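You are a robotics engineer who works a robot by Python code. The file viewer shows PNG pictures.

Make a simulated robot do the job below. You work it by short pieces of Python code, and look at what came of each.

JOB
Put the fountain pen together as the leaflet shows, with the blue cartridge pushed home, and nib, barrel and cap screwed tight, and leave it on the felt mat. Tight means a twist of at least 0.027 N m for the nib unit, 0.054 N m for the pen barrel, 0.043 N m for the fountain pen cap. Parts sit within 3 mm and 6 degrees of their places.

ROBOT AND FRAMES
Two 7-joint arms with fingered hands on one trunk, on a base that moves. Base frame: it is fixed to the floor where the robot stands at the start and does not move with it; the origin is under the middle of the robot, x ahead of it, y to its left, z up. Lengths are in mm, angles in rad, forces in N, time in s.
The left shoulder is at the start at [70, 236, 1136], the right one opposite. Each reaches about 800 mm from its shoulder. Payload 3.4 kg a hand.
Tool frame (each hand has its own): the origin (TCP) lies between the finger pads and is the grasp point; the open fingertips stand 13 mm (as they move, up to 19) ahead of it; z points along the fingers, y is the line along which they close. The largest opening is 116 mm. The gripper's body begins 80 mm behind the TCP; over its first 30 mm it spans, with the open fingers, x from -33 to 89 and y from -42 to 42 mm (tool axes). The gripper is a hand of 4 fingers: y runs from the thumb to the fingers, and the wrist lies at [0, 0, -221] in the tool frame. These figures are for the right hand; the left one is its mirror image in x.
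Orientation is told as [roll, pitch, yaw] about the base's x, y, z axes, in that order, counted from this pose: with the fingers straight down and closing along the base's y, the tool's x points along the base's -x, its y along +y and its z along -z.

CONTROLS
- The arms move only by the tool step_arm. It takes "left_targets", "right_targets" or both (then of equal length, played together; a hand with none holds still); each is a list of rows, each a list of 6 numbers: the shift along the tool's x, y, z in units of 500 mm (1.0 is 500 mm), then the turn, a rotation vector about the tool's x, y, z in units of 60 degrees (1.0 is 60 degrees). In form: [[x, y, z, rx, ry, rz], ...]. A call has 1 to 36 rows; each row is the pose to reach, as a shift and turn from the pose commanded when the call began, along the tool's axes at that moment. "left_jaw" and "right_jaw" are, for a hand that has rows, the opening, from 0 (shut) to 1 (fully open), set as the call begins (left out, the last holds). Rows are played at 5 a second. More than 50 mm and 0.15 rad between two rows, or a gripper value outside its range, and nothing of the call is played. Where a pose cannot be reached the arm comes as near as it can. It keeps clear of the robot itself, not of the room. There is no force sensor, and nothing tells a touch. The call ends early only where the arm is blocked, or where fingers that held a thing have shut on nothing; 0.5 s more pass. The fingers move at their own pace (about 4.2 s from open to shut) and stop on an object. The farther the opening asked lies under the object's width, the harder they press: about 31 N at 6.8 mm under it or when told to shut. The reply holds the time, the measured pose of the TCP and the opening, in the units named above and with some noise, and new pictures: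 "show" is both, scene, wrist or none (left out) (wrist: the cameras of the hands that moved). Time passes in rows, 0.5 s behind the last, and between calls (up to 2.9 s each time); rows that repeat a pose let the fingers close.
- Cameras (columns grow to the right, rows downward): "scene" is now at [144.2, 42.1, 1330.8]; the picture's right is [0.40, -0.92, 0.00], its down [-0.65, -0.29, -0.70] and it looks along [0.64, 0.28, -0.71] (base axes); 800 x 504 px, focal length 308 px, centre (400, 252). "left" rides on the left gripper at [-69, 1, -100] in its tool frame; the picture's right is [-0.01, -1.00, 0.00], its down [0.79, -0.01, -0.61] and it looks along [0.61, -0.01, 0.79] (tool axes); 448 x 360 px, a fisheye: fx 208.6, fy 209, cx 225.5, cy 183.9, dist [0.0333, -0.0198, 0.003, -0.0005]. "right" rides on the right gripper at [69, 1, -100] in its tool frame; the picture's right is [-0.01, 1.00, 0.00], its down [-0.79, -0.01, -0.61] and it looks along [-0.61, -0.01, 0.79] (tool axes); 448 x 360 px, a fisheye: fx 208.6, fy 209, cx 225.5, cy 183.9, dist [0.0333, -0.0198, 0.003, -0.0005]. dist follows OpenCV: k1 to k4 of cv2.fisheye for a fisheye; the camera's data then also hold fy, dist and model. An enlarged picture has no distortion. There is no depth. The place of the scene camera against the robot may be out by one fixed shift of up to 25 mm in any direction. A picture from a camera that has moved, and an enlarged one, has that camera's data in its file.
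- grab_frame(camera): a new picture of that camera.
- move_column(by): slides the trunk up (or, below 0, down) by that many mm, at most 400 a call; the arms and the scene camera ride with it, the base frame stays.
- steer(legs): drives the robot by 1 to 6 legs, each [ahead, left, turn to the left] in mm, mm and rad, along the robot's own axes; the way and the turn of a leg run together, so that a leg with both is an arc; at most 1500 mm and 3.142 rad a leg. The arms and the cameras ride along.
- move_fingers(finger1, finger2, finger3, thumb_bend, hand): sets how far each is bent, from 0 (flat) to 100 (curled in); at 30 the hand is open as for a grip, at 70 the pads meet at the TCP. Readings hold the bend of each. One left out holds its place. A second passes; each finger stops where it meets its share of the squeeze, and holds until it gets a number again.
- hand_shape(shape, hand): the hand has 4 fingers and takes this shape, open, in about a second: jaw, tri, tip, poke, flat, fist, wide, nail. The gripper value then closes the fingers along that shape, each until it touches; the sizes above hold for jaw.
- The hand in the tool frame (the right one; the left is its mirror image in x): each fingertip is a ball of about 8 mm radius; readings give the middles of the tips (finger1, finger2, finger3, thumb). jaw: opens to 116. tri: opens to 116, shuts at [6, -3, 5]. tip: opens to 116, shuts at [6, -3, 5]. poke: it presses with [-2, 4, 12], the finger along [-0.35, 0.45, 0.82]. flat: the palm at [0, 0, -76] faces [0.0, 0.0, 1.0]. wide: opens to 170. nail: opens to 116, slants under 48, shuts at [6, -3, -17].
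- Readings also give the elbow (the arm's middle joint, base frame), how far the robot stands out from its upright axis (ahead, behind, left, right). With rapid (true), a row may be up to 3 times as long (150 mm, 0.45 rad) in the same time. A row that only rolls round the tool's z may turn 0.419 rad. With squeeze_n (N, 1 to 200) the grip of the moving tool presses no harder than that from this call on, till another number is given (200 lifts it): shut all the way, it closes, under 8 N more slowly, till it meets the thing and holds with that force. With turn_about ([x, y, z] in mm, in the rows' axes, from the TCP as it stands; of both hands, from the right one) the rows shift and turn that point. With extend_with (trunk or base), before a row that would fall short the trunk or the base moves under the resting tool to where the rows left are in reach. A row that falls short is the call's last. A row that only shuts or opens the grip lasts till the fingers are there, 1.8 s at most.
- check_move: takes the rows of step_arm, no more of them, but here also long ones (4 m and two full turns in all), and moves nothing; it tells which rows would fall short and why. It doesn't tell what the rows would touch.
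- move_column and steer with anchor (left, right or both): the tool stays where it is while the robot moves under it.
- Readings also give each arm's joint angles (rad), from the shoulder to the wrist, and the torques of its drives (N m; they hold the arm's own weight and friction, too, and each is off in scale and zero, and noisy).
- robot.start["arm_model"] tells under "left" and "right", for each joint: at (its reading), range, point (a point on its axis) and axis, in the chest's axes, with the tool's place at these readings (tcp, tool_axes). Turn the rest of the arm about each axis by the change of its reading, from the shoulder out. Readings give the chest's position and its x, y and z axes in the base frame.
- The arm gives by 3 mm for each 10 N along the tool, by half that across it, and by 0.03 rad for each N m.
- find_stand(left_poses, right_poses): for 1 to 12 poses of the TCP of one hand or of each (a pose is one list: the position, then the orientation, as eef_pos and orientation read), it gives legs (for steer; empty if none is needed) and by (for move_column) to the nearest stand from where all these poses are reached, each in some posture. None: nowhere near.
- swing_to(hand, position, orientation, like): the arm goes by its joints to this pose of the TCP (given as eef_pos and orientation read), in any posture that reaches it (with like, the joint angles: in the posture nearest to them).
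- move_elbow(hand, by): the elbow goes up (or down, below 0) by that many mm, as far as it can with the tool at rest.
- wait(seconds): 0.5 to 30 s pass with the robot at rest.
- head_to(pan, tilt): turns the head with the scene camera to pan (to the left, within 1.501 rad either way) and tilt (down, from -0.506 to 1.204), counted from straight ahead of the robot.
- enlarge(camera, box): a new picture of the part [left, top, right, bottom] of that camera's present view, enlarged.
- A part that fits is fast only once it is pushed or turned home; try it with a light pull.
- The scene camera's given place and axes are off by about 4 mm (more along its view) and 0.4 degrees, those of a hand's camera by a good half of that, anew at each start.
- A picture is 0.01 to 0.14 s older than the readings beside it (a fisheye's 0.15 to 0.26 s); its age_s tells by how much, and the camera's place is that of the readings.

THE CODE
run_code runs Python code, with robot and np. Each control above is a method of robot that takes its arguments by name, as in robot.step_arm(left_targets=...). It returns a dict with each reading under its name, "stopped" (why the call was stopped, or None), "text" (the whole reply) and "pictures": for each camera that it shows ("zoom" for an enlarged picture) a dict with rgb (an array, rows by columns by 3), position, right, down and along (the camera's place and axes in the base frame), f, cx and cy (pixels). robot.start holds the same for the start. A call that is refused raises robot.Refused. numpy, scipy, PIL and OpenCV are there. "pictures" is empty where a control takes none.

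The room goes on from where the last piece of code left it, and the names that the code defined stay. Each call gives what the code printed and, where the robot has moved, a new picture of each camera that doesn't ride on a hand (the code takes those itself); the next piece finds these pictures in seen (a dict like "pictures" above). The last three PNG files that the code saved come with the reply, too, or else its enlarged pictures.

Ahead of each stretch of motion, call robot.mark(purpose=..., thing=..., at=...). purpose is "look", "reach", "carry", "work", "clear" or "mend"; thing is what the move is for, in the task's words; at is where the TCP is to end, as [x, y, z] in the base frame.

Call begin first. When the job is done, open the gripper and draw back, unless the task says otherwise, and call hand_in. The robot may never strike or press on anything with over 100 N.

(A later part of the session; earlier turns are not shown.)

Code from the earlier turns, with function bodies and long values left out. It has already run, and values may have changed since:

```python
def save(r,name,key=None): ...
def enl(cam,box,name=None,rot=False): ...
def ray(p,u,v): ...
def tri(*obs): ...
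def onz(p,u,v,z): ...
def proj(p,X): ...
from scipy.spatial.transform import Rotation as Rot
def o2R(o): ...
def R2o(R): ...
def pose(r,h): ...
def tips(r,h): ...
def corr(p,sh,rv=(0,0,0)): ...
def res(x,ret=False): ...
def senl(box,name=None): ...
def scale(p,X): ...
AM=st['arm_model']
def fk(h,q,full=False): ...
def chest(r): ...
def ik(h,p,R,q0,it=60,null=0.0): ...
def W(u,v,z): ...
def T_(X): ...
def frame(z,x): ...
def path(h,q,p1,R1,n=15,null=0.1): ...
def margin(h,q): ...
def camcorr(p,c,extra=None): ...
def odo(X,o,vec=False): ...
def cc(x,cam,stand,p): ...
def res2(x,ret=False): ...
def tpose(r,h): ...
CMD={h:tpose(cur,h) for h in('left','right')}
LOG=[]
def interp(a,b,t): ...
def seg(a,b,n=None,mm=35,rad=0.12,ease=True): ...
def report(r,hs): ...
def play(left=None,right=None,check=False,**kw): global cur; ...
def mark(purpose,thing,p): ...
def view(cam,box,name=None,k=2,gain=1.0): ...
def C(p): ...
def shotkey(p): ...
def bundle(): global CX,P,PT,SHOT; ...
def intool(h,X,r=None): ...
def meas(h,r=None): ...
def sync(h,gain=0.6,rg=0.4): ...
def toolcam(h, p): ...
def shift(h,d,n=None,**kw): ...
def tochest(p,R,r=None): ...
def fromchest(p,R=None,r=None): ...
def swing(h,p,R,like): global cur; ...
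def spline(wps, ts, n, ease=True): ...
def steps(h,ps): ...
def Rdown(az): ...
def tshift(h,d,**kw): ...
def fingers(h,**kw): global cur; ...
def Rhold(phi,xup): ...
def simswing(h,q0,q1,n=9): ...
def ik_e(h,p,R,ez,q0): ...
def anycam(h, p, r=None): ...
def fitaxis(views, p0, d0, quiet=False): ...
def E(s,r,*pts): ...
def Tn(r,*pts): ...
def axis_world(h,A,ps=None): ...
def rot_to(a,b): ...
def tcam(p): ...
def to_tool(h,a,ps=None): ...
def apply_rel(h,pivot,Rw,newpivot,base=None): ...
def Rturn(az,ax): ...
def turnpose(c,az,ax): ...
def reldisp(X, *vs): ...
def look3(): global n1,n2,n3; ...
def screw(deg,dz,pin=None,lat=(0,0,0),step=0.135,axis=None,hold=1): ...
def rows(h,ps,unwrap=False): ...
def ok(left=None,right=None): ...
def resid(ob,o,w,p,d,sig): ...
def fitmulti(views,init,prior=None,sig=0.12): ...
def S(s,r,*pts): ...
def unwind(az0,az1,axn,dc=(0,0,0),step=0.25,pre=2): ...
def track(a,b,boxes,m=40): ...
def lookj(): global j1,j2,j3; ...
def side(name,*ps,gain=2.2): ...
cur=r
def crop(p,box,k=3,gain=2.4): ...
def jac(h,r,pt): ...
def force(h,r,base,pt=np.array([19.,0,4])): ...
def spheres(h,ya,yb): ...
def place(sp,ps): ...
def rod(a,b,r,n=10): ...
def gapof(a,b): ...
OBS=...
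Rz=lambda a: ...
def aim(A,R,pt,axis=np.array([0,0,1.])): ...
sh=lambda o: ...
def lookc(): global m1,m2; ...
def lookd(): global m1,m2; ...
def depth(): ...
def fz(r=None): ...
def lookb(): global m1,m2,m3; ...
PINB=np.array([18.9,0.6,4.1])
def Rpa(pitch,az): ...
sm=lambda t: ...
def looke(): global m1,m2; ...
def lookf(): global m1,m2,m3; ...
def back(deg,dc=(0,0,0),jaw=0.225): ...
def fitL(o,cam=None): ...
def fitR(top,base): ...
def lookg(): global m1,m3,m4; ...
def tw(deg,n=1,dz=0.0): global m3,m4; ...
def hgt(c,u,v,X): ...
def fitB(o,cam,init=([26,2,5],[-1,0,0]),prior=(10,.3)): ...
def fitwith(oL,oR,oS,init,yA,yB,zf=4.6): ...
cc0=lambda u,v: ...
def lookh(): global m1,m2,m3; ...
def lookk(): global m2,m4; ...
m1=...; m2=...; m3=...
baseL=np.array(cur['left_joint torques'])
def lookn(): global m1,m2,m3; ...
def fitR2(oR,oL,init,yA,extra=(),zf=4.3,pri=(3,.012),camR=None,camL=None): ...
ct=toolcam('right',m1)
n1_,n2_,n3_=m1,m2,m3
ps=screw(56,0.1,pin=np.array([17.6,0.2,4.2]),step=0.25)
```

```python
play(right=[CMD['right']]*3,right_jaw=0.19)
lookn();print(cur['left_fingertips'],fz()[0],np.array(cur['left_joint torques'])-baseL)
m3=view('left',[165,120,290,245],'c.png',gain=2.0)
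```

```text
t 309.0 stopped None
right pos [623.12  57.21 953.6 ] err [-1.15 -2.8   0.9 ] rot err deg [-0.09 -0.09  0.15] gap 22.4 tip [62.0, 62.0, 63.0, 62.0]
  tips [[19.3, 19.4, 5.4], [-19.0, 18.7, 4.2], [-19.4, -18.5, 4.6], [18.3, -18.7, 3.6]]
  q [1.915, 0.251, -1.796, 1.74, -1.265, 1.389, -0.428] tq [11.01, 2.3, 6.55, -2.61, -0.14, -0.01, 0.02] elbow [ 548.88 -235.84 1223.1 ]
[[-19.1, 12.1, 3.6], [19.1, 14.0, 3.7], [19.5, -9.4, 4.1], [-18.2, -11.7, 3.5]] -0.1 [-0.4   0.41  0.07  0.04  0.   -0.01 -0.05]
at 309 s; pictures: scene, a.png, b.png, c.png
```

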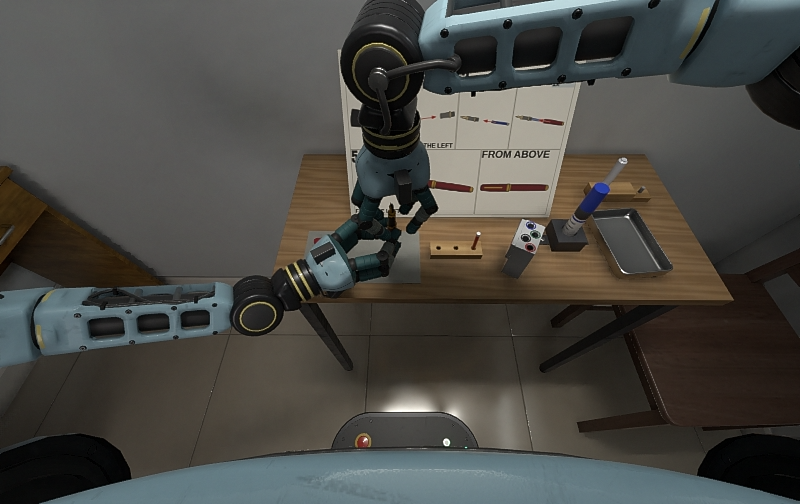

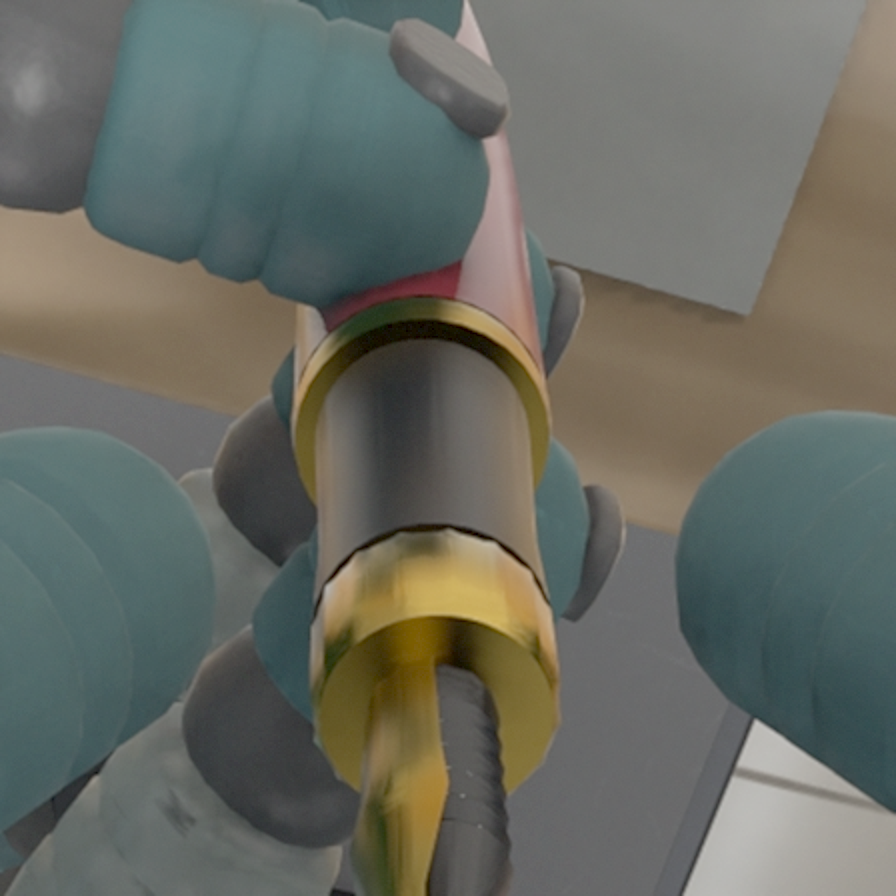

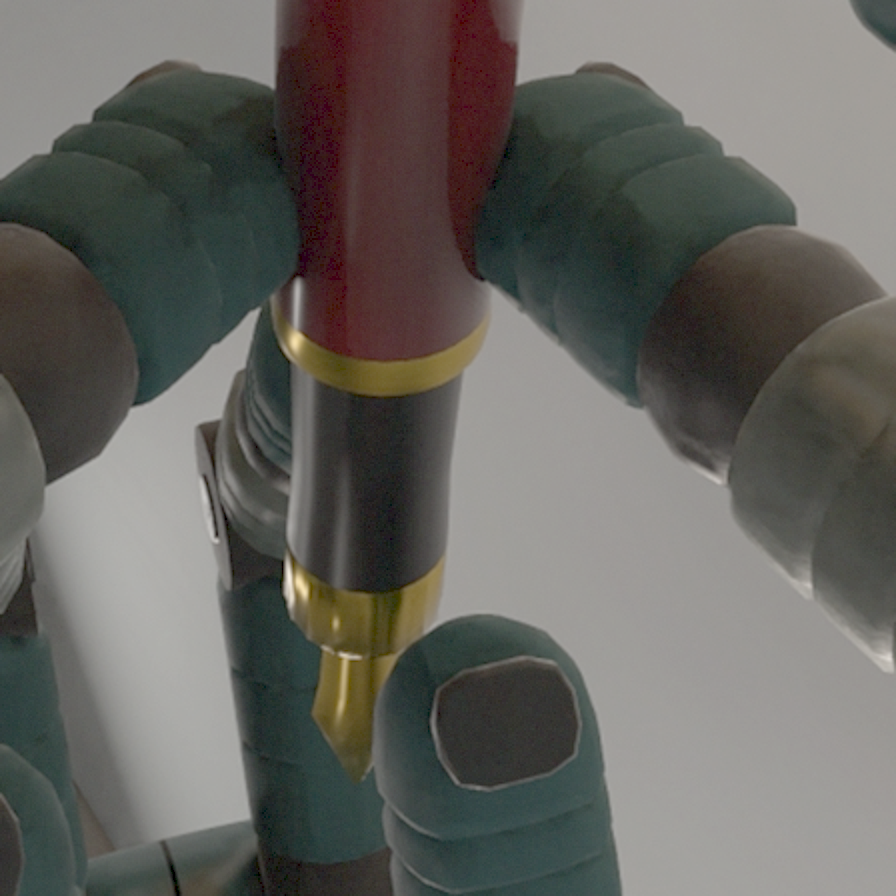

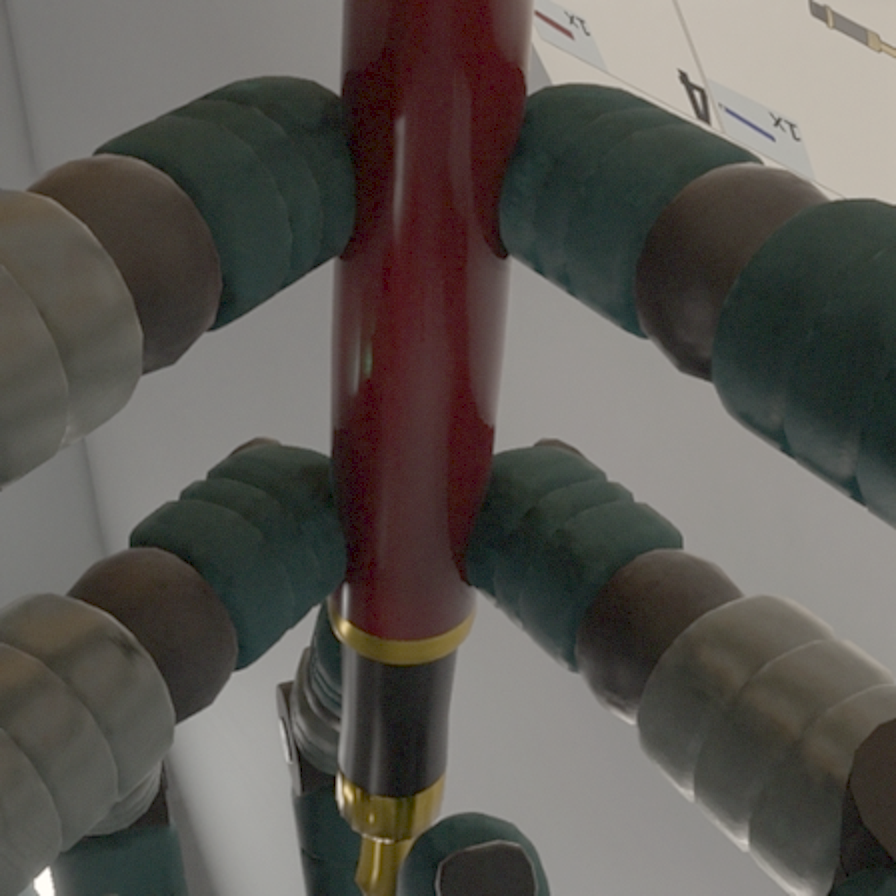

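```python
s1=view('scene',[295,215,425,295],'a.png',gain=1.6)
s2=view('scene',[250,120,550,330],'b.png',gain=1.4)
m1=view('right',[175,80,280,185],'c.png',gain=1.8)
print(cur['text'])
```

```text
clock: 309.0
left_eef_pos: [607.6, 206.7, 894.0]
left_orientation: [-1.134, 1.568, 1.233]
left_finger_gap: 12.1
left_shape: jaw
left_bend: [68.0, 66.0, 69.0, 66.0]
left_fingertips: [[-19.1, 12.1, 3.6], [19.1, 14.0, 3.7], [19.5, -9.4, 4.1], [-18.2, -11.7, 3.5]]
left_joint angles: [0.965, 1.058, -1.801, 2.129, 1.447, 0.508, -2.103]
left_joint torques: [9.25, 2.6, 6.36, 3.5, -0.29, 0.67, -0.07]
left_elbow: [298.7, 579.9, 1040.7]
right_eef_pos: [595.3, 192.8, 953.6]
right_orientation: [0.002, 0.001, -2.638]
right_finger_gap: 22.4
right_shape: tip
right_bend: [62.0, 62.0, 63.0, 62.0]
right_fingertips: [[19.3, 19.4, 5.4], [-19.0, 18.7, 4.2], [-19.4, -18.5, 4.6], [18.3, -18.7, 3.6]]
right_joint angles: [1.915, 0.251, -1.796, 1.74, -1.265, 1.389, -0.428]
right_joint torques: [11.01, 2.3, 6.55, -2.61, -0.14, -0.01, 0.02]
right_elbow: [587.3, -109.4, 1223.1]
right joints allow a turn about the tool's z of: [4.014, -2.618]
trunk travel left (down, up): [-642.0, 298.0]
robot x, y, heading: [206.1, 87.6, 0.229]
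stands out: [497.0, 263.0, 528.0, 334.0]
chest position: [208.4, 88.7, 1135.4]
chest axes: [[0.9749, 0.2224, -0.0025], [-0.2224, 0.9749, -0.0009], [0.0022, 0.0014, 1.0]]
head pan, tilt: [0.0, 1.0]
at 309 s; pictures: a.png, b.png, c.png
```

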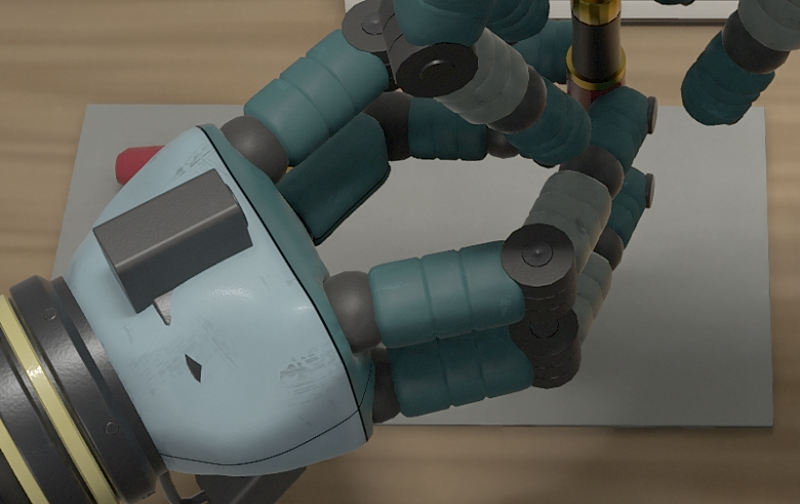

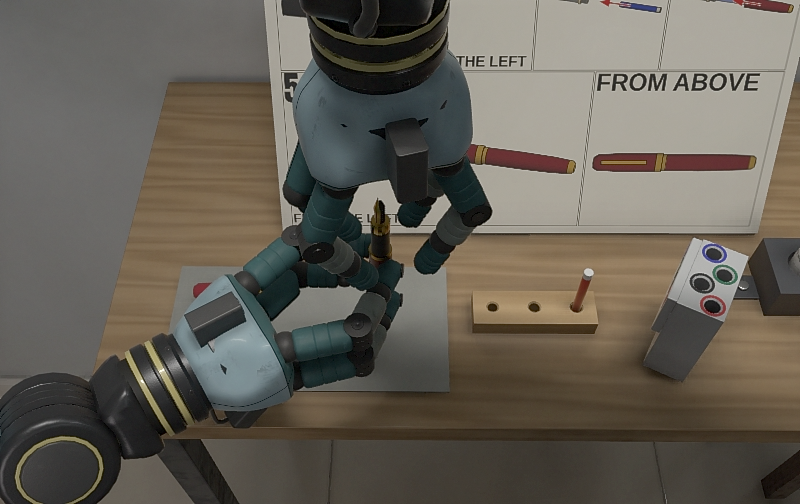

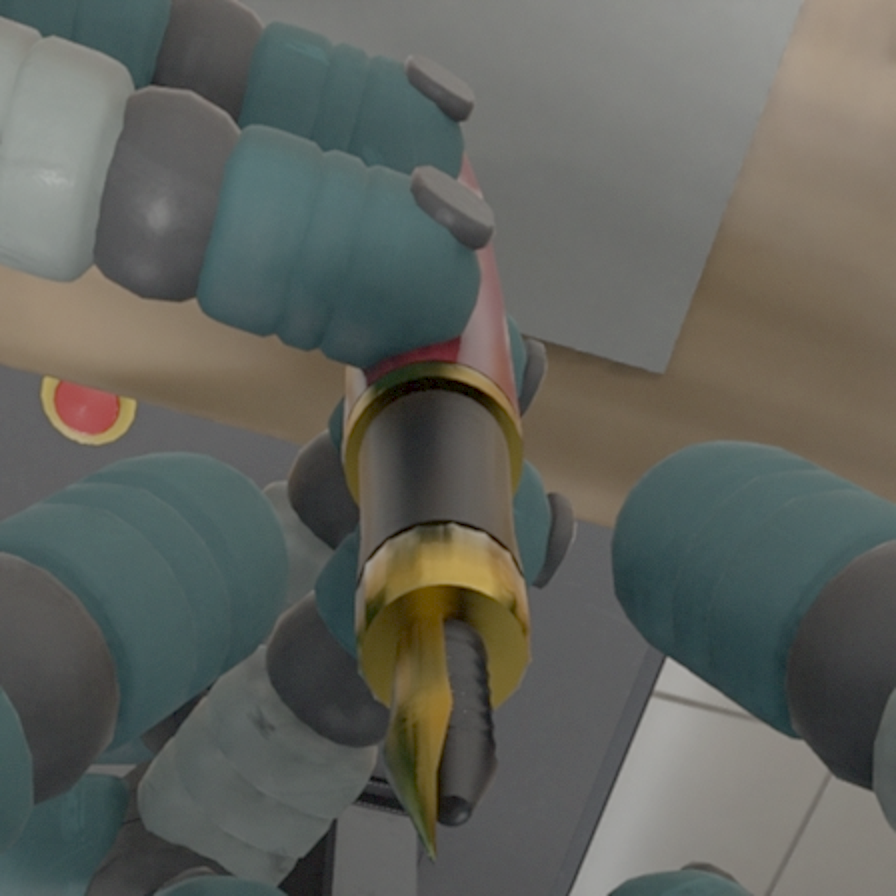

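```python
print(OBS)
PICK=(np.array([695.6,225.6,796.]),Rdown(-90))
print(play(right=[(CMD['right'][0]+[0,0,60],CMD['right'][1]),(PICK[0]+[0,0,150],PICK[1]),PICK],check=True) if False else '')
print(ok(right=[(CMD['right'][0]+[0,0,60],CMD['right'][1]),(PICK[0]+[0,0,150],PICK[1]),PICK]))
```

```text
{'red': array([[676.7 , -92.4 , 796.  ,   3.8 ],
       [676.7 , -92.4 , 801.11,   3.8 ],
       [676.7 , -92.4 , 806.22,   3.8 ],
       [676.7 , -92.4 , 811.33,   3.8 ],
       [676.7 , -92.4 , 816.44,   3.8 ],
       [676.7 , -92.4 , 821.56,   3.8 ],
       [676.7 , -92.4 , 826.67,   3.8 ],
       [676.7 , -92.4 , 831.78,   3.8 ],
       [676.7 , -92.4 , 836.89,   3.8 ],
       [676.7 , -92.4 , 842.  ,   3.8 ]]), 'stand': array([[ 650.  , -169.  ,  790.  ,   30.  ],
       [ 650.  , -169.  ,  797.78,   30.  ],
       [ 650.  , -169.  ,  805.56,   30.  ],
       [ 650.  , -169.  ,  813.33,   30.  ],
       [ 650.  , -169.  ,  821.11,   30.  ],
       [ 650.  , -169.  ,  828.89,   30.  ],
       [ 650.  , -169.  ,  836.67,   30.  ],
       [ 650.  , -169.  ,  844.44,   30.  ],
       [ 650.  , -169.  ,  852.22,   30.  ],
       [ 650.  , -169.  ,  860.  ,   30.  ]]), 'marker': array([[ 694.  , -273.  ,  800.  ,   14.  ],
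       [ 694.  , -273.  ,  814.44,   14.  ],
       [ 694.  , -273.  ,  828.89,   14.  ],
       [ 694.  , -273.  ,  843.33,   14.  ],
       [ 694.  , -273.  ,  857.78,   14.  ],
       [ 694.  , -273.  ,  872.22,   14.  ],
       [ 694.  , -273.  ,  886.67,   14.  ],
       [ 694.  , -273.  ,  901.11,   14.  ],
       [ 694.  , -273.  ,  915.56,   14.  ],
       [ 694.  , -273.  ,  930.  ,   14.  ]]), 'cap': array([[695.4 , 169.  , 791.4 ,   9.5 ],
       [695.43, 174.11, 791.41,   9.5 ],
       [695.47, 179.22, 791.42,   9.5 ],
       [695.5 , 184.33, 791.43,   9.5 ],
       [695.53, 189.44, 791.44,   9.5 ],
       [695.57, 194.56, 791.46,   9.5 ],
       [695.6 , 199.67, 791.47,   9.5 ],
       [695.63, 204.78, 791.48,   9.5 ],
       [695.67, 209.89, 791.49,   9.5 ],
       [695.7 , 215.  , 791.5 ,   9.5 ]])}

right hand would fall short: row 2, 3 (row 2: joint 2 at its end (1 is at the shoulder); short by 23.0 mm and 0.209 rad; no clear posture reaches the last pose from here; it does with the base 71.0 mm ahead and 71.0 to the left; it does with the tool turned by [0.227, -0.14, 0.0] rad about the base axes; with extend_with the robot looks for a place from which the rows are in reach)
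right fingertips at the last pose, as now bent (base frame): [[614.0, 349.0, 792.0], [606.0, 386.0, 792.0], [643.0, 394.0, 792.0], [651.0, 358.0, 793.0]]
False
at 309 s; pictures: scene
```

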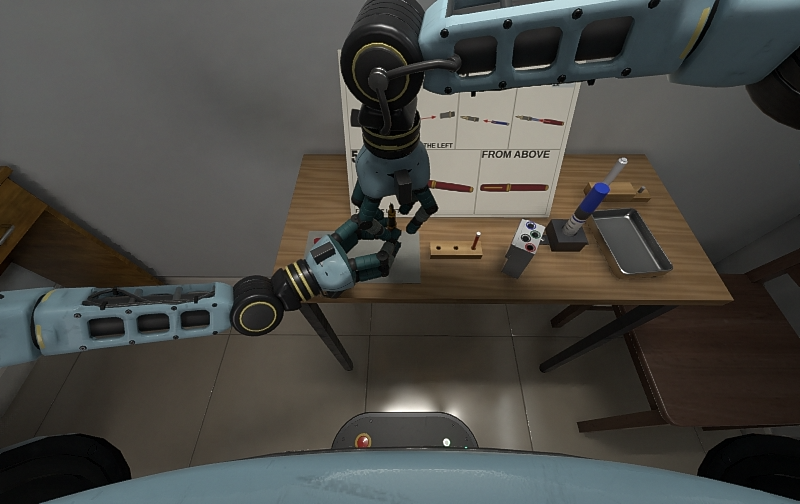

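```python
print(np.array(AM['right']['range']))
q0=np.array(cur['right_joint angles'])
def pickpose(az,s,pitch):
    R=Rot.from_rotvec([np.radians(pitch),0,0]).as_matrix()@Rdown(az)
    return np.array([695.6,161.6+s,791.6])-R@np.array([19,0,4.3]),R
for az,s,pitch in [(-90,45,0),(-90,45,5),(-90,45,10),(-90,45,15),(-90,38,0),(-90,17,0),(90,55,0),(90,50,0),(90,45,0)]:
    for dz in(0,40,80,150):
        p,R=pickpose(az,s,pitch);q=q0.copy();q[6]=-0.43-np.radians(az-16)
        q,e=ik('right',*tochest(p+[0,0,dz],R),q,it=200)
        pts=fk('right',q,True)[2]
        print(az,s,pitch,dz,'err',round(e,4),q,'elbow',fromchest(pts[3]))
```

```text
[[-1.15  2.97]
 [-0.4   2.57]
 [-2.57  2.57]
 [ 0.03  2.51]
 [-2.86  2.86]
 [-2.01  2.01]
 [-3.    3.  ]]
-90 45 0 0 err 0.762 [ 1.19 -0.4  -1.79  0.03 -1.52  1.39  0.49] elbow [ 511.33  -63.63 1039.62]
-90 45 0 40 err 0.5604 [ 1.38 -0.4  -1.58  0.58 -1.73  1.48  1.09] elbow [ 526.57  -62.97 1090.35]
-90 45 0 80 err 0.497 [ 1.48 -0.4  -1.58  0.59 -1.64  1.53  1.09] elbow [ 529.82  -62.97 1113.38]
-90 45 0 150 err 0.4762 [ 1.65 -0.4  -1.57  0.57 -1.5   1.61  1.08] elbow [ 530.07  -63.   1154.46]
-90 45 5 0 err 0.3952 [ 1.3  -0.4  -1.6   0.5  -1.73  1.34  1.01] elbow [ 521.7   -62.98 1069.76]
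-90 45 5 40 err 0.2339 [ 1.39 -0.4  -1.6   0.51 -1.66  1.39  1.02] elbow [ 526.85  -62.98 1091.8 ]
-90 45 5 80 err 0.1792 [ 1.49 -0.4  -1.6   0.56 -1.57  1.44  1.05] elbow [ 530.    -62.99 1115.45]
-90 45 5 150 err 0.1708 [ 1.66 -0.4  -1.59  0.57 -1.43  1.53  1.05] elbow [ 529.93  -63.01 1156.23]
-90 45 10 0 err 0.0721 [ 1.34 -0.4  -1.69  0.58 -1.58  1.23  1.01] elbow [ 523.52  -63.17 1076.12]
-90 45 10 40 err 0.0 [ 1.51 -0.4  -1.84  0.69 -1.33  1.22  1.06] elbow [ 530.34  -63.99 1112.89]
-90 45 10 80 err 0.0001 [ 1.6  -0.37 -1.8   0.74 -1.3   1.27  1.09] elbow [ 534.67  -70.11 1134.95]
-90 45 10 150 err 0.0001 [ 1.73 -0.37 -1.73  0.75 -1.23  1.38  1.09] elbow [ 533.14  -71.9  1169.88]
-90 45 15 0 err 0.0001 [ 1.42 -0.33 -1.85  0.76 -1.36  1.08  1.05] elbow [ 536.59  -82.21 1090.87]
-90 45 15 40 err 0.0 [ 1.51 -0.29 -1.82  0.84 -1.34  1.13  1.09] elbow [ 543.52  -91.03 1113.73]
-90 45 15 80 err 0.0 [ 1.59 -0.27 -1.78  0.89 -1.31  1.18  1.12] elbow [ 546.59  -96.34 1135.33]
-90 45 15 150 err 0.0 [ 1.72 -0.26 -1.7   0.9  -1.24  1.29  1.13] elbow [ 545.05  -98.54 1170.31]
-90 38 0 0 err 0.6376 [ 1.29 -0.4  -1.58  0.26 -1.79  1.42  0.93] elbow [ 521.33  -62.97 1068.48]
-90 38 0 40 err 0.4701 [ 1.39 -0.4  -1.59  0.56 -1.72  1.48  1.07] elbow [ 526.65  -62.97 1090.77]
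-90 38 0 80 err 0.3269 [ 1.48 -0.4  -1.58  0.47 -1.64  1.52  1.02] elbow [ 529.82  -62.97 1113.43]
-90 38 0 150 err 0.3141 [ 1.65 -0.4  -1.58  0.47 -1.49  1.61  1.02] elbow [ 530.06  -63.   1154.61]
-90 17 0 0 err 0.2264 [ 1.3  -0.4  -1.61  0.48 -1.76  1.4   1.  ] elbow [ 521.79  -62.99 1070.06]
-90 17 0 40 err 0.1276 [ 1.41 -0.4  -1.64  0.58 -1.66  1.45  1.05] elbow [ 527.36  -63.03 1094.49]
-90 17 0 80 err 0.0746 [ 1.52 -0.4  -1.67  0.63 -1.54  1.49  1.07] elbow [ 530.45  -63.1  1120.71]
-90 17 0 150 err 0.0668 [ 1.69 -0.4  -1.65  0.64 -1.4   1.58  1.07] elbow [ 529.54  -63.09 1160.76]
90 55 0 0 err 0.2257 [ 1.3  -0.4  -1.61  0.48 -1.76  1.4  -2.14] elbow [ 521.79  -62.99 1070.06]
90 55 0 40 err 0.1268 [ 1.41 -0.4  -1.64  0.58 -1.65  1.45 -2.09] elbow [ 527.36  -63.03 1094.53]
90 55 0 80 err 0.0739 [ 1.52 -0.4  -1.67  0.63 -1.53  1.49 -2.07] elbow [ 530.45  -63.11 1120.78]
90 55 0 150 err 0.0661 [ 1.69 -0.4  -1.65  0.64 -1.4   1.58 -2.07] elbow [ 529.53  -63.09 1160.82]
90 50 0 0 err 0.1588 [ 1.31 -0.4  -1.63  0.52 -1.74  1.4  -2.13] elbow [ 522.28  -63.02 1071.73]
90 50 0 40 err 0.063 [ 1.44 -0.4  -1.7   0.62 -1.58  1.43 -2.08] elbow [ 528.31  -63.2  1099.8 ]
90 50 0 80 err 0.0202 [ 1.57 -0.4  -1.77  0.68 -1.41  1.45 -2.06] elbow [ 531.06  -63.5  1130.16]
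90 50 0 150 err 0.0119 [ 1.73 -0.4  -1.75  0.69 -1.29  1.54 -2.06] elbow [ 528.61  -63.42 1169.65]
90 45 0 0 err 0.0903 [ 1.33 -0.4  -1.69  0.57 -1.68  1.38 -2.11] elbow [ 523.36  -63.15 1075.55]
90 45 0 40 err 0.0137 [ 1.5  -0.4  -1.82  0.67 -1.44  1.38 -2.06] elbow [ 530.01  -63.8  1110.66]
90 45 0 80 err 0.0 [ 1.63 -0.39 -1.87  0.73 -1.3   1.4  -2.05] elbow [ 532.7   -66.5  1140.62]
90 45 0 150 err 0.0001 [ 1.76 -0.38 -1.79  0.73 -1.24  1.51 -2.05] elbow [ 530.62  -68.75 1175.47]
at 309 s; pictures: none, as the robot has not moved
```

```python
LH=CMD['left']
penL=(np.array([26.2,2.7,4.]),np.array([-1,-0.05,0]))
SLn=np.r_[spheres('left',12,12),rod(penL[0]-52*penL[1],penL[0]+76*penL[1],7,16)]
def armsph(h,q):
    pts=fk(h,q,True)[2];return rod(fromchest(pts[3]),fromchest(pts[5]),48,10)
def leaf(sp): return float(np.min(769+0.25*(sp[:,2]-781)-sp[:,0]-sp[:,3]))
def evalpath(ls,rs,SR,q=None,skip=(),extra=None):
    q=np.array(cur['right_joint angles']) if q is None else q
    for i,(l,r_) in enumerate(zip(ls,rs)):
        q,e=ik('right',*tochest(*r_),q,it=100)
        a=place(SLn,l);b=place(SR,r_);f=armsph('right',q)
        print(i,r_[0].round(0),'e',round(e,3),q.round(2),'LR',round(gapof(a,b)),'Lfore',round(gapof(a,f)),'leaf',round(leaf(b)),{k:round(min(gapof(v,b),gapof(v,f))) for k,v in OBS.items() if k not in skip})
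    return q
PK=pickpose(-90,45,15)
PRE=(PK[0]+[0,0,32],PK[1])
a=CMD['right']
wps=[a,(a[0]+[0,0,48],a[1]),(np.array([668,125,1005.]),interp(a,PRE,0.45)[1]),(np.array([694,205,925.]),interp(a,PRE,0.92)[1]),PRE]
rs=spline(wps,[0,0.2,0.48,0.76,1],26)+[PRE]
LB=(LH[0]+[-50,0,0],LH[1])
ls=[LH]*6+seg(LH,LB,10);ls+=[LB]*(len(rs)-len(ls))
print(steps('right',rs))
q=evalpath(ls,rs,spheres('right',23,23))
print(ok(left=ls,right=rs+[PK]))
for az in(-90,-105,-115,-125):
    R=Rpa(105,az);print(az)
    evalpath([LH]*2,[(np.array([642,62,z])-R@PINB,R) for z in(1035,970)],spheres('right',16,8),q=np.array([1.0,0.8,-1.5,2,-1.4,0,1.5]),skip=('cap',))
```

```text
(np.float64(19.1), 0.152)
0 [624.  60. 966.] e 0.0 [ 1.93  0.24 -1.78  1.7  -1.24  1.42 -0.44] LR 3 Lfore 159 leaf 125 {'red': 169, 'stand': 187, 'marker': 267, 'cap': 178}
1 [624.  60. 978.] e 0.0 [ 1.94  0.24 -1.76  1.69 -1.22  1.44 -0.45] LR 3 Lfore 172 leaf 128 {'red': 177, 'stand': 194, 'marker': 273, 'cap': 188}
2 [624.  60. 988.] e 0.0 [ 1.96  0.24 -1.74  1.68 -1.2   1.46 -0.46] LR 6 Lfore 182 leaf 131 {'red': 184, 'stand': 200, 'marker': 278, 'cap': 198}
3 [624.  60. 996.] e 0.0 [ 1.97  0.24 -1.73  1.68 -1.19  1.47 -0.46] LR 10 Lfore 190 leaf 133 {'red': 190, 'stand': 204, 'marker': 281, 'cap': 205}
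4 [ 624.   60. 1000.] e 0.0 [ 1.98  0.24 -1.73  1.67 -1.18  1.48 -0.46] LR 13 Lfore 194 leaf 134 {'red': 193, 'stand': 206, 'marker': 282, 'cap': 209}
5 [ 625.   61. 1002.] e 0.0 [ 1.98  0.23 -1.73  1.66 -1.18  1.48 -0.45] LR 14 Lfore 195 leaf 133 {'red': 195, 'stand': 208, 'marker': 284, 'cap': 209}
6 [ 629.   67. 1003.] e 0.0 [ 1.97  0.21 -1.73  1.62 -1.17  1.48 -0.4 ] LR 16 Lfore 196 leaf 127 {'red': 197, 'stand': 213, 'marker': 284, 'cap': 207}
7 [ 636.   75. 1003.] e 0.0 [ 1.97  0.19 -1.74  1.57 -1.15  1.48 -0.32] LR 13 Lfore 197 leaf 118 {'red': 201, 'stand': 221, 'marker': 284, 'cap': 204}
8 [ 643.   85. 1004.] e 0.0 [ 1.97  0.15 -1.74  1.5  -1.13  1.47 -0.22] LR 10 Lfore 199 leaf 109 {'red': 206, 'stand': 228, 'marker': 284, 'cap': 200}
9 [ 651.   97. 1004.] e 0.0 [ 1.96  0.11 -1.75  1.43 -1.1   1.46 -0.11] LR 17 Lfore 200 leaf 101 {'red': 212, 'stand': 235, 'marker': 285, 'cap': 197}
10 [ 659.  109. 1005.] e 0.0 [ 1.95  0.07 -1.76  1.36 -1.08  1.45  0.01] LR 32 Lfore 202 leaf 95 {'red': 220, 'stand': 243, 'marker': 285, 'cap': 194}
11 [ 666.  120. 1005.] e 0.0 [ 1.95  0.04 -1.77  1.29 -1.06  1.43  0.12] LR 47 Lfore 203 leaf 91 {'red': 227, 'stand': 252, 'marker': 286, 'cap': 192}
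12 [ 670.  130. 1004.] e 0.0 [ 1.94  0.   -1.77  1.24 -1.04  1.42  0.22] LR 60 Lfore 203 leaf 90 {'red': 234, 'stand': 260, 'marker': 287, 'cap': 190}
13 [675. 142. 999.] e 0.0 [ 1.93 -0.03 -1.79  1.2  -1.03  1.39  0.34] LR 65 Lfore 200 leaf 90 {'red': 240, 'stand': 267, 'marker': 287, 'cap': 184}
14 [680. 155. 990.] e 0.0 [ 1.92 -0.07 -1.81  1.15 -1.02  1.36  0.46] LR 64 Lfore 192 leaf 83 {'red': 246, 'stand': 275, 'marker': 286, 'cap': 174}
15 [684. 168. 978.] e 0.0 [ 1.9  -0.1  -1.83  1.11 -1.02  1.31  0.59] LR 65 Lfore 182 leaf 74 {'red': 253, 'stand': 283, 'marker': 284, 'cap': 161}
16 [688. 181. 964.] e 0.0 [ 1.87 -0.14 -1.86  1.07 -1.01  1.27  0.72] LR 59 Lfore 170 leaf 66 {'red': 257, 'stand': 280, 'marker': 283, 'cap': 146}
17 [691. 192. 950.] e 0.0 [ 1.85 -0.18 -1.88  1.03 -1.01  1.23  0.82] LR 54 Lfore 157 leaf 59 {'red': 249, 'stand': 275, 'marker': 280, 'cap': 131}
18 [693. 200. 935.] e 0.0 [ 1.82 -0.21 -1.9   1.   -1.02  1.19  0.9 ] LR 49 Lfore 145 leaf 54 {'red': 242, 'stand': 271, 'marker': 278, 'cap': 117}
19 [694. 206. 922.] e 0.0 [ 1.8  -0.23 -1.92  0.98 -1.02  1.16  0.95] LR 44 Lfore 134 leaf 51 {'red': 237, 'stand': 265, 'marker': 276, 'cap': 104}
20 [695. 211. 909.] e 0.0 [ 1.77 -0.25 -1.94  0.96 -1.03  1.13  0.98] LR 40 Lfore 124 leaf 48 {'red': 231, 'stand': 259, 'marker': 273, 'cap': 91}
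21 [695. 215. 895.] e 0.0 [ 1.75 -0.27 -1.96  0.94 -1.04  1.11  1.01] LR 36 Lfore 112 leaf 44 {'red': 226, 'stand': 252, 'marker': 270, 'cap': 77}
22 [695. 218. 880.] e 0.0 [ 1.72 -0.29 -1.98  0.91 -1.04  1.08  1.03] LR 36 Lfore 101 leaf 41 {'red': 221, 'stand': 245, 'marker': 267, 'cap': 63}
23 [695. 221. 865.] e 0.0 [ 1.68 -0.31 -2.    0.89 -1.05  1.06  1.05] LR 39 Lfore 89 leaf 37 {'red': 216, 'stand': 238, 'marker': 263, 'cap': 49}
24 [696. 223. 849.] e 0.0 [ 1.65 -0.32 -2.02  0.86 -1.06  1.04  1.05] LR 42 Lfore 76 leaf 34 {'red': 211, 'stand': 230, 'marker': 260, 'cap': 34}
25 [696. 224. 833.] e 0.0 [ 1.61 -0.34 -2.04  0.83 -1.07  1.02  1.04] LR 41 Lfore 63 leaf 30 {'red': 206, 'stand': 222, 'marker': 256, 'cap': 20}
26 [696. 224. 833.] e 0.0 [ 1.61 -0.34 -2.04  0.83 -1.07  1.02  1.04] LR 41 Lfore 63 leaf 30 {'red': 206, 'stand': 222, 'marker': 256, 'cap': 20}
True
-90
0 [ 643.   53. 1052.] e 0.0 [ 0.35  0.53 -0.51  1.91 -0.84  0.89  0.23] LR 46 Lfore 166 leaf 121 {'red': 104, 'stand': 53, 'marker': 73}
1 [643.  53. 987.] e 0.0 [ 0.26  0.48 -0.51  1.78 -0.83  0.99  0.04] LR -4 Lfore 159 leaf 105 {'red': 55, 'stand': -7, 'marker': 61}
-105
0 [ 640.   53. 1052.] e 0.0 [ 0.17  0.58 -0.48  2.14 -1.02  0.56  0.28] LR 46 Lfore 165 leaf 137 {'red': 114, 'stand': 73, 'marker': 112}
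1 [640.  53. 987.] e 0.0 [ 0.04  0.48 -0.45  2.   -0.96  0.69  0.03] LR -3 Lfore 157 leaf 120 {'red': 70, 'stand': 19, 'marker': 100}
-115
0 [ 639.   54. 1052.] e 0.0 [ 1.11  1.03 -1.61  2.26 -1.72 -0.46  1.25] LR 46 Lfore 165 leaf 148 {'red': 124, 'stand': 93, 'marker': 139}
1 [639.  54. 987.] e 0.0 [ 1.03  0.96 -1.71  2.11 -1.92 -0.59  1.33] LR -2 Lfore 155 leaf 132 {'red': 84, 'stand': 49, 'marker': 124}
-125
0 [ 637.   54. 1052.] e 0.0 [ 1.33  0.97 -1.89  2.36 -1.25 -0.72  0.77] LR 46 Lfore 162 leaf 161 {'red': 136, 'stand': 119, 'marker': 164}
1 [637.  54. 987.] e 0.0 [ 1.19  0.9  -1.95  2.2  -1.48 -0.8   0.88] LR -2 Lfore 147 leaf 144 {'red': 100, 'stand': 82, 'marker': 148}
at 309 s; pictures: scene
```

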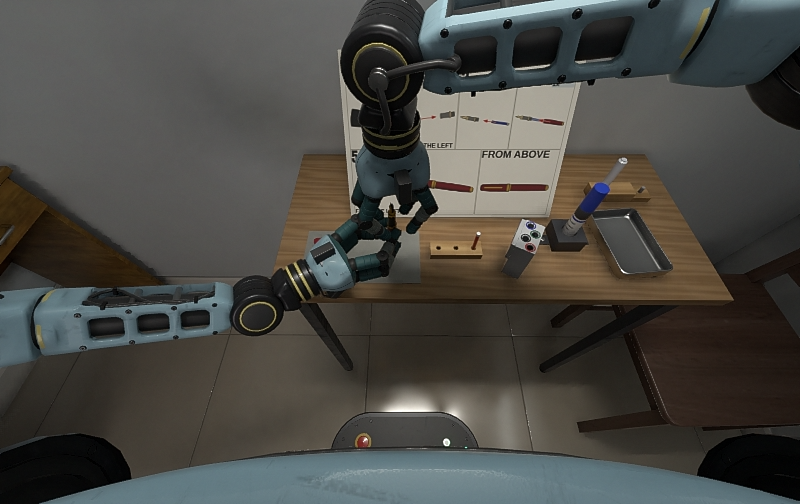

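```python
wps=[a,(a[0]+[0,0,54],a[1]),(np.array([668,125,1010.]),interp(a,PRE,0.42)[1]),(np.array([694,205,925.]),interp(a,PRE,0.88)[1]),PRE]
rs=spline(wps,[0,0.2,0.48,0.76,1],26)+[PRE]
print(steps('right',rs))
assert ok(left=ls,right=rs)
mark('reach','fountain pen cap',PK[0])
play(left=ls,right=rs,right_jaw=0.27)
m1=view('right',[150,20,300,190],'a.png',gain=1.6)
m3=view('scene',[295,215,385,275],'b.png',gain=1.6)
```

```text
(np.float64(19.7), 0.142)
t 315.4 stopped None
left pos [588.78  67.2  896.  ] err [-1.38  1.63  1.2 ] rot err deg [ 0.09 -0.05 -0.2 ] gap 12.0 jaw [68.0, 67.0, 69.0, 66.0]
  tips [[-19.1, 12.1, 3.6], [19.3, 13.0, 3.2], [19.4, -10.7, 4.2], [-18.2, -11.7, 3.5]]
  q [0.869, 1.126, -1.817, 2.265, 1.487, 0.546, -2.272] tq [7.14, 2.37, 5.5, 4.22, -0.32, 0.58, -0.11] elbow [ 393.87  510.5  1038.4 ]
right pos [693.41 222.19 832.3 ] err [-2.19 -1.65 -0.37] rot err deg [-0.16 -0.17  0.1 ] gap 31.3 tip [59.0, 59.0, 59.0, 59.0]
  tips [[19.1, 23.2, 5.1], [-19.0, 24.6, 5.1], [-19.7, -23.4, 5.3], [17.6, -23.6, 4.2]]
  q [1.628, -0.3, -2.028, 0.908, -1.098, 1.004, 1.084] tq [12.91, 1.84, 4.95, -2.67, 0.02, -0.14, 0.06] elbow [ 546.06  -85.95 1136.3 ]
at 315 s; pictures: scene, a.png, b.png
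```

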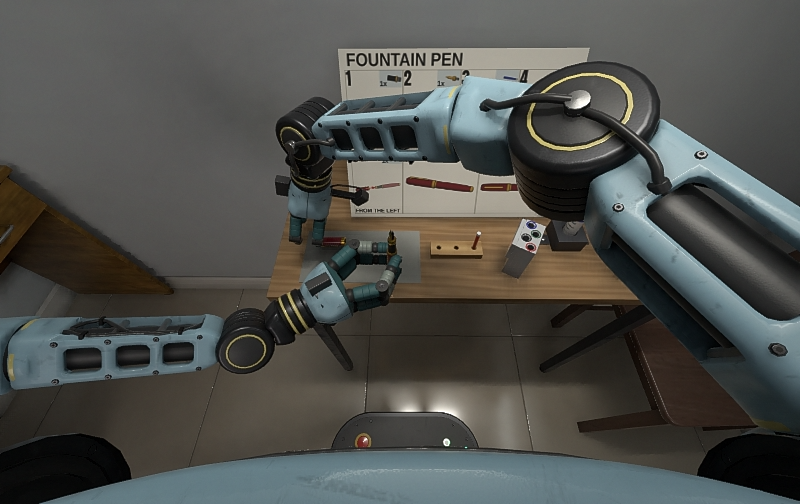

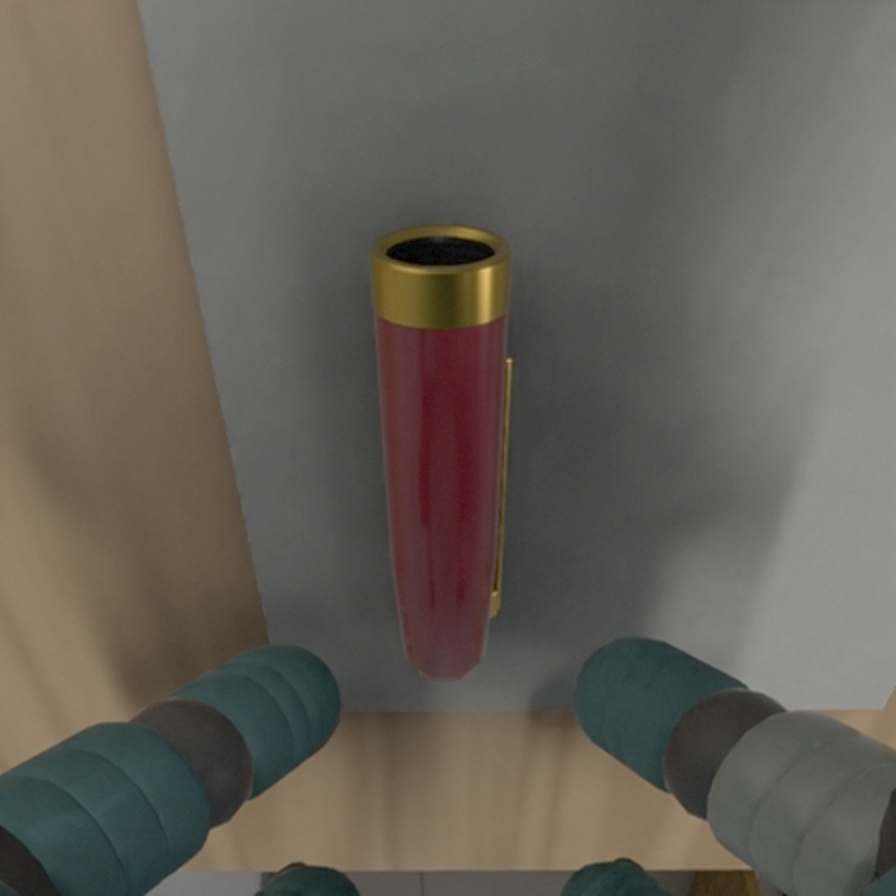

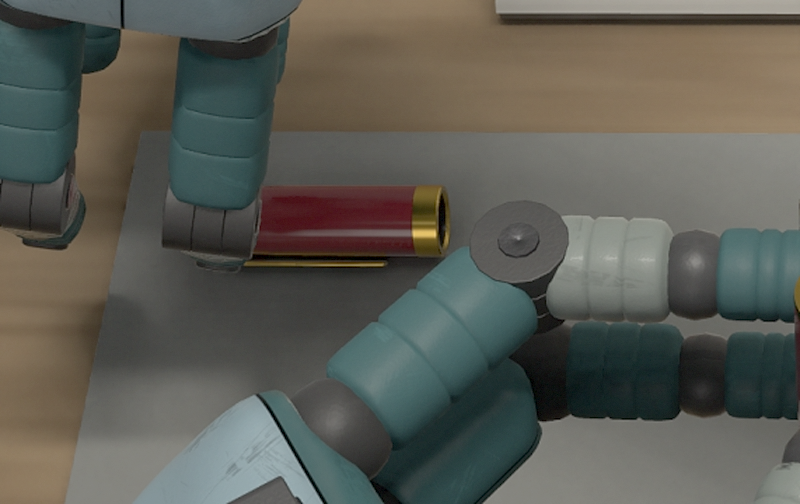

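```python
oR=[('c',0,441,250)]+E(0,8.5,(371,252),(511,249),(441,226))+E(0,6.55,(387,251),(495,249))+Tn(8.3,(380,400),(505,400),(390,540),(497.5,540))+[('a',443,670)]
oS=[('c',0,444,221),('a',300,220.5)]
F=fitmulti([(tcam(m1),0.4,{'cap':oR}),(tcam(m3),3,{'cap':oS})],{'cap':([695.4,161.6,791.4],[0,1,0])},prior={'cap':(3,.02)})['cap']
print(to_tool('right',F))
pm,Rm,dd=meas('right');print(pm,dd,'pinch now',pm+Rm@np.array([18.6,0.6,4.3]),'target',F[0]+45*F[1])
c=toolcam('right',m1)
for t in cur['right_fingertips']: print(t,proj(c,t))
print(scale(c,[19,0,5]))
```

```text
cost 4.7 n 28 shifts [ 0.01 -0.06  0.01 -0.44  2.02  0.08] worst [ 9 12  4] [1.6  1.25 1.18]
cap [695.47 163.19 790.56] [0.009, 1.0, -0.007] sd ang [0.18 0.49]
(array([67.73, -1.83, 25.24]), array([-0.96, -0.01,  0.26]))
[694.08 222.05 832.04] [ 1.33 -0.28 -0.53] pinch now [693.54 205.17 823.11] target [695.87 208.19 790.26]
[19.1, 23.2, 5.1] [626.2  694.43]
[-19.0, 24.6, 5.1] [607.54 910.66]
[-19.7, -23.4, 5.3] [313.26 915.64]
[17.6, -23.6, 4.2] [280.97 710.88]
0.1353778231450016
at 315 s; pictures: none, as the robot has not moved
```

```python
PK=(PK[0]+[1.4,0.8,0.3],PK[1])
mark('reach','fountain pen cap',PK[0])
rs=seg(CMD['right'],PK,6)+[PK]
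assert ok(right=rs)
play(right=rs)
m1=view('right',[150,20,300,190],'a.png',gain=1.6)
m3=view('scene',[295,215,365,265],'b.png',gain=1.6)
```

```text
t 316.9 stopped None
right pos [697.37 224.27 802.2 ] err [ 0.37 -0.37  1.23] rot err deg [-0.16 -0.06  0.02] gap 31.3 tip [59.0, 59.0, 59.0, 59.0]
  tips [[19.1, 23.2, 5.1], [-19.0, 24.6, 5.1], [-19.7, -23.4, 5.3], [17.6, -23.6, 4.2]]
  q [1.541, -0.342, -2.056, 0.805, -1.112, 0.984, 1.035] tq [11.7, 0.72, 4.76, -3.08, -0.09, -0.04, -0.07] elbow [ 539.55  -77.1  1115.4 ]
at 317 s; pictures: scene, a.png, b.png
```

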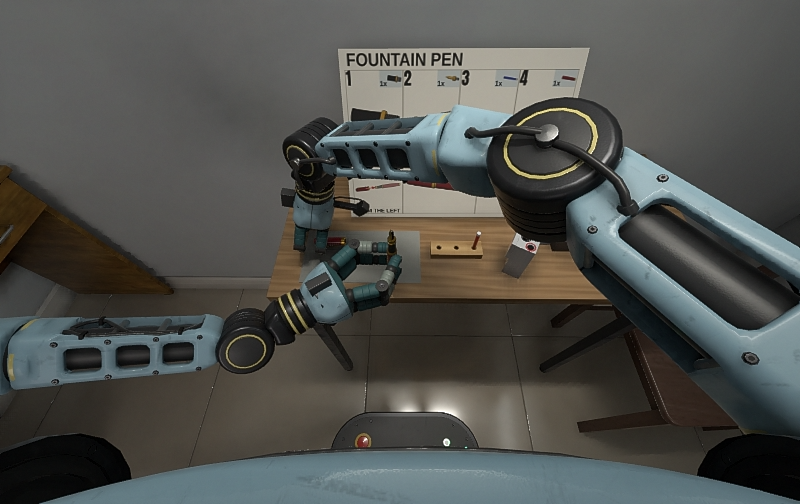

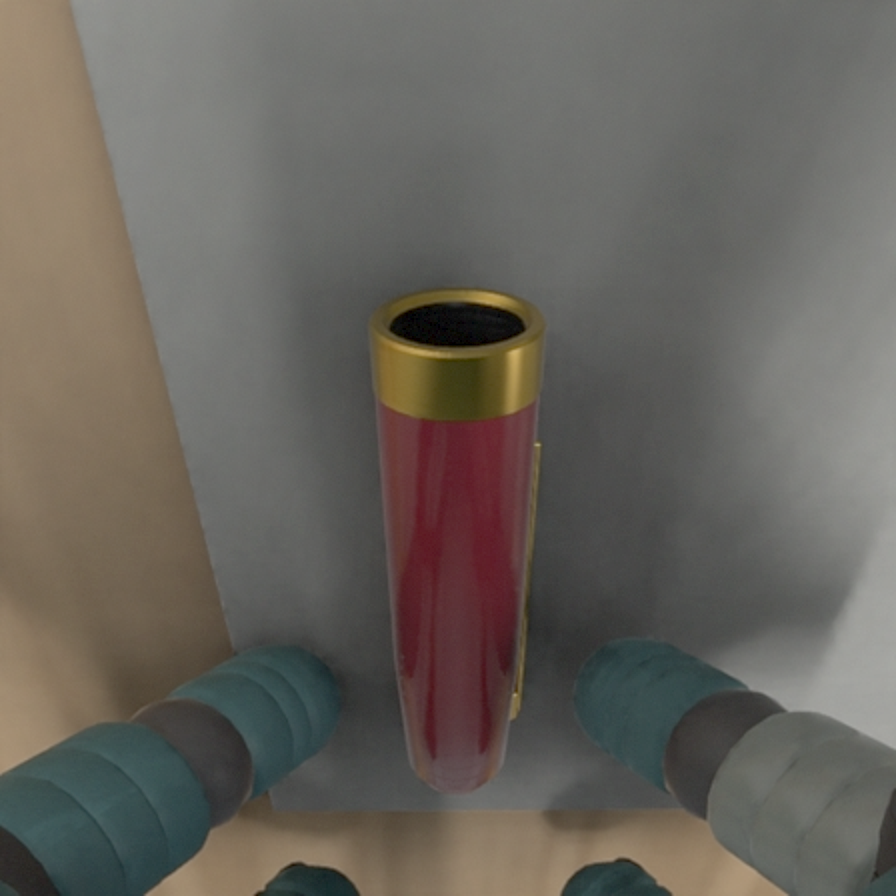

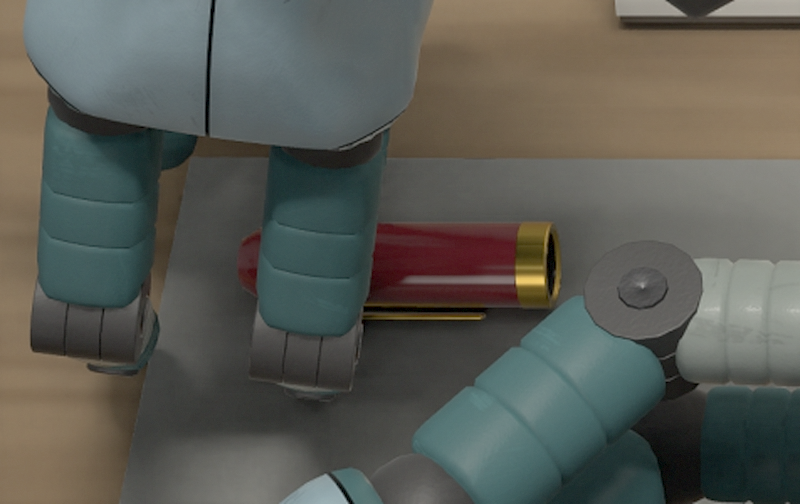

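```python
oR=[('c',0,457.5,322.5)]+E(0,8.5,(369.5,325),(545.5,322),(457,289))+E(0,6.55,(390,324),(525,322))+Tn(8.3,(382,480),(534,480),(390,600),(524.5,600))+[('a',456,780)]
A=fitmulti([(toolcam('right',m1),0.2,{'cap':oR})],{'cap':([62,0,-6],[-.966,0,.26])},prior={'cap':(5,.01)})['cap']
s=(np.array([18.6,0,4.6])-A[0])@A[1];print(s,A[0]+s*A[1])
F=fitmulti([(tcam(m1),0.4,{'cap':oR})],{'cap':([695.4,161.6,791.4],[0,1,0])},prior={'cap':(3,.01)})['cap']
pm,Rm,dd=meas('right');print(pm,dd,'pinch now',pm+Rm@np.array([18.6,0.6,4.6]))
# earlier picks from the mat, for comparison
for i,r in enumerate(LOG):
    p,R=tpose(r,'right')
    if p[2]<806 and p[1]>0: print(i,r['clock'],p.round(1),r['right_finger_gap'],r['right_fingertips'][0],r['right_fingertips'][3],r['right_joint torques'])
```

```text
cost 2.0 n 21 shifts [-0. -0. -0.] worst [ 9  7 11] [1.04 0.87 0.76]
cap [62.14  0.53 -3.9 ] [-0.965, -0.006, 0.26] sd ang [0.13 0.52]
44.25008831143589 [19.41  0.26  7.63]
cost 2.3 n 21 shifts [-0.03 -0.02  0.03] worst [9 7 4] [0.99 0.91 0.79]
cap [697.01 162.89 789.76] [0.006, 1.0, -0.001] sd ang [0.13 0.52]
[697.53 223.99 801.89] [ 0.33 -0.57 -0.63] pinch now [696.95 207.19 792.67]
77 171.8 [690.3 126.5 796.3] 27.8 [19.4, 21.8, 4.7] [19.0, -21.8, 5.4] [11.69, 2.24, 4.16, -2.91, -0.16, 0.03, -0.02]
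78 173.4 [694.1 125.7 795.4] 8.9 [18.9, 13.9, 4.0] [19.4, -12.6, 4.0] [12.0, 1.47, 4.61, -3.31, -0.24, -0.01, 0.03]
120 316.9 [697.4 224.3 802.2] 31.3 [19.1, 23.2, 5.1] [17.6, -23.6, 4.2] [11.7, 0.72, 4.76, -3.08, -0.09, -0.04, -0.07]
at 317 s; pictures: none, as the robot has not moved
```

```python
mark('reach','fountain pen cap',CMD['right'][0]+[0,0,-1.3])
rs=shift('right',[0.2,0,-1.3],2);rs+=rs[-1:]*5
play(right=rs,right_jaw=0,squeeze_n=10)
m1p=m1
m1=view('right',[150,20,300,190],'a.png',gain=1.6)
m3=view('scene',[295,215,365,265],'b.png',gain=1.6)
```

```text
t 320.3 stopped None
right pos [697.39 224.37 802.  ] err [ 0.19 -0.27  2.33] rot err deg [-0.33 -0.11 -0.06] gap 9.4 tip [66.0, 71.0, 71.0, 65.0]
  tips [[19.4, 14.1, 4.2], [-19.4, 6.5, 4.2], [-18.4, -6.1, 3.3], [18.6, -13.7, 3.5]]
  q [1.541, -0.344, -2.056, 0.803, -1.114, 0.984, 1.035] tq [11.83, 1.31, 3.85, -2.79, -0.07, -0.1, 0.07] elbow [ 539.55  -77.1  1115.4 ]
at 320 s; pictures: scene, a.png, b.png
```

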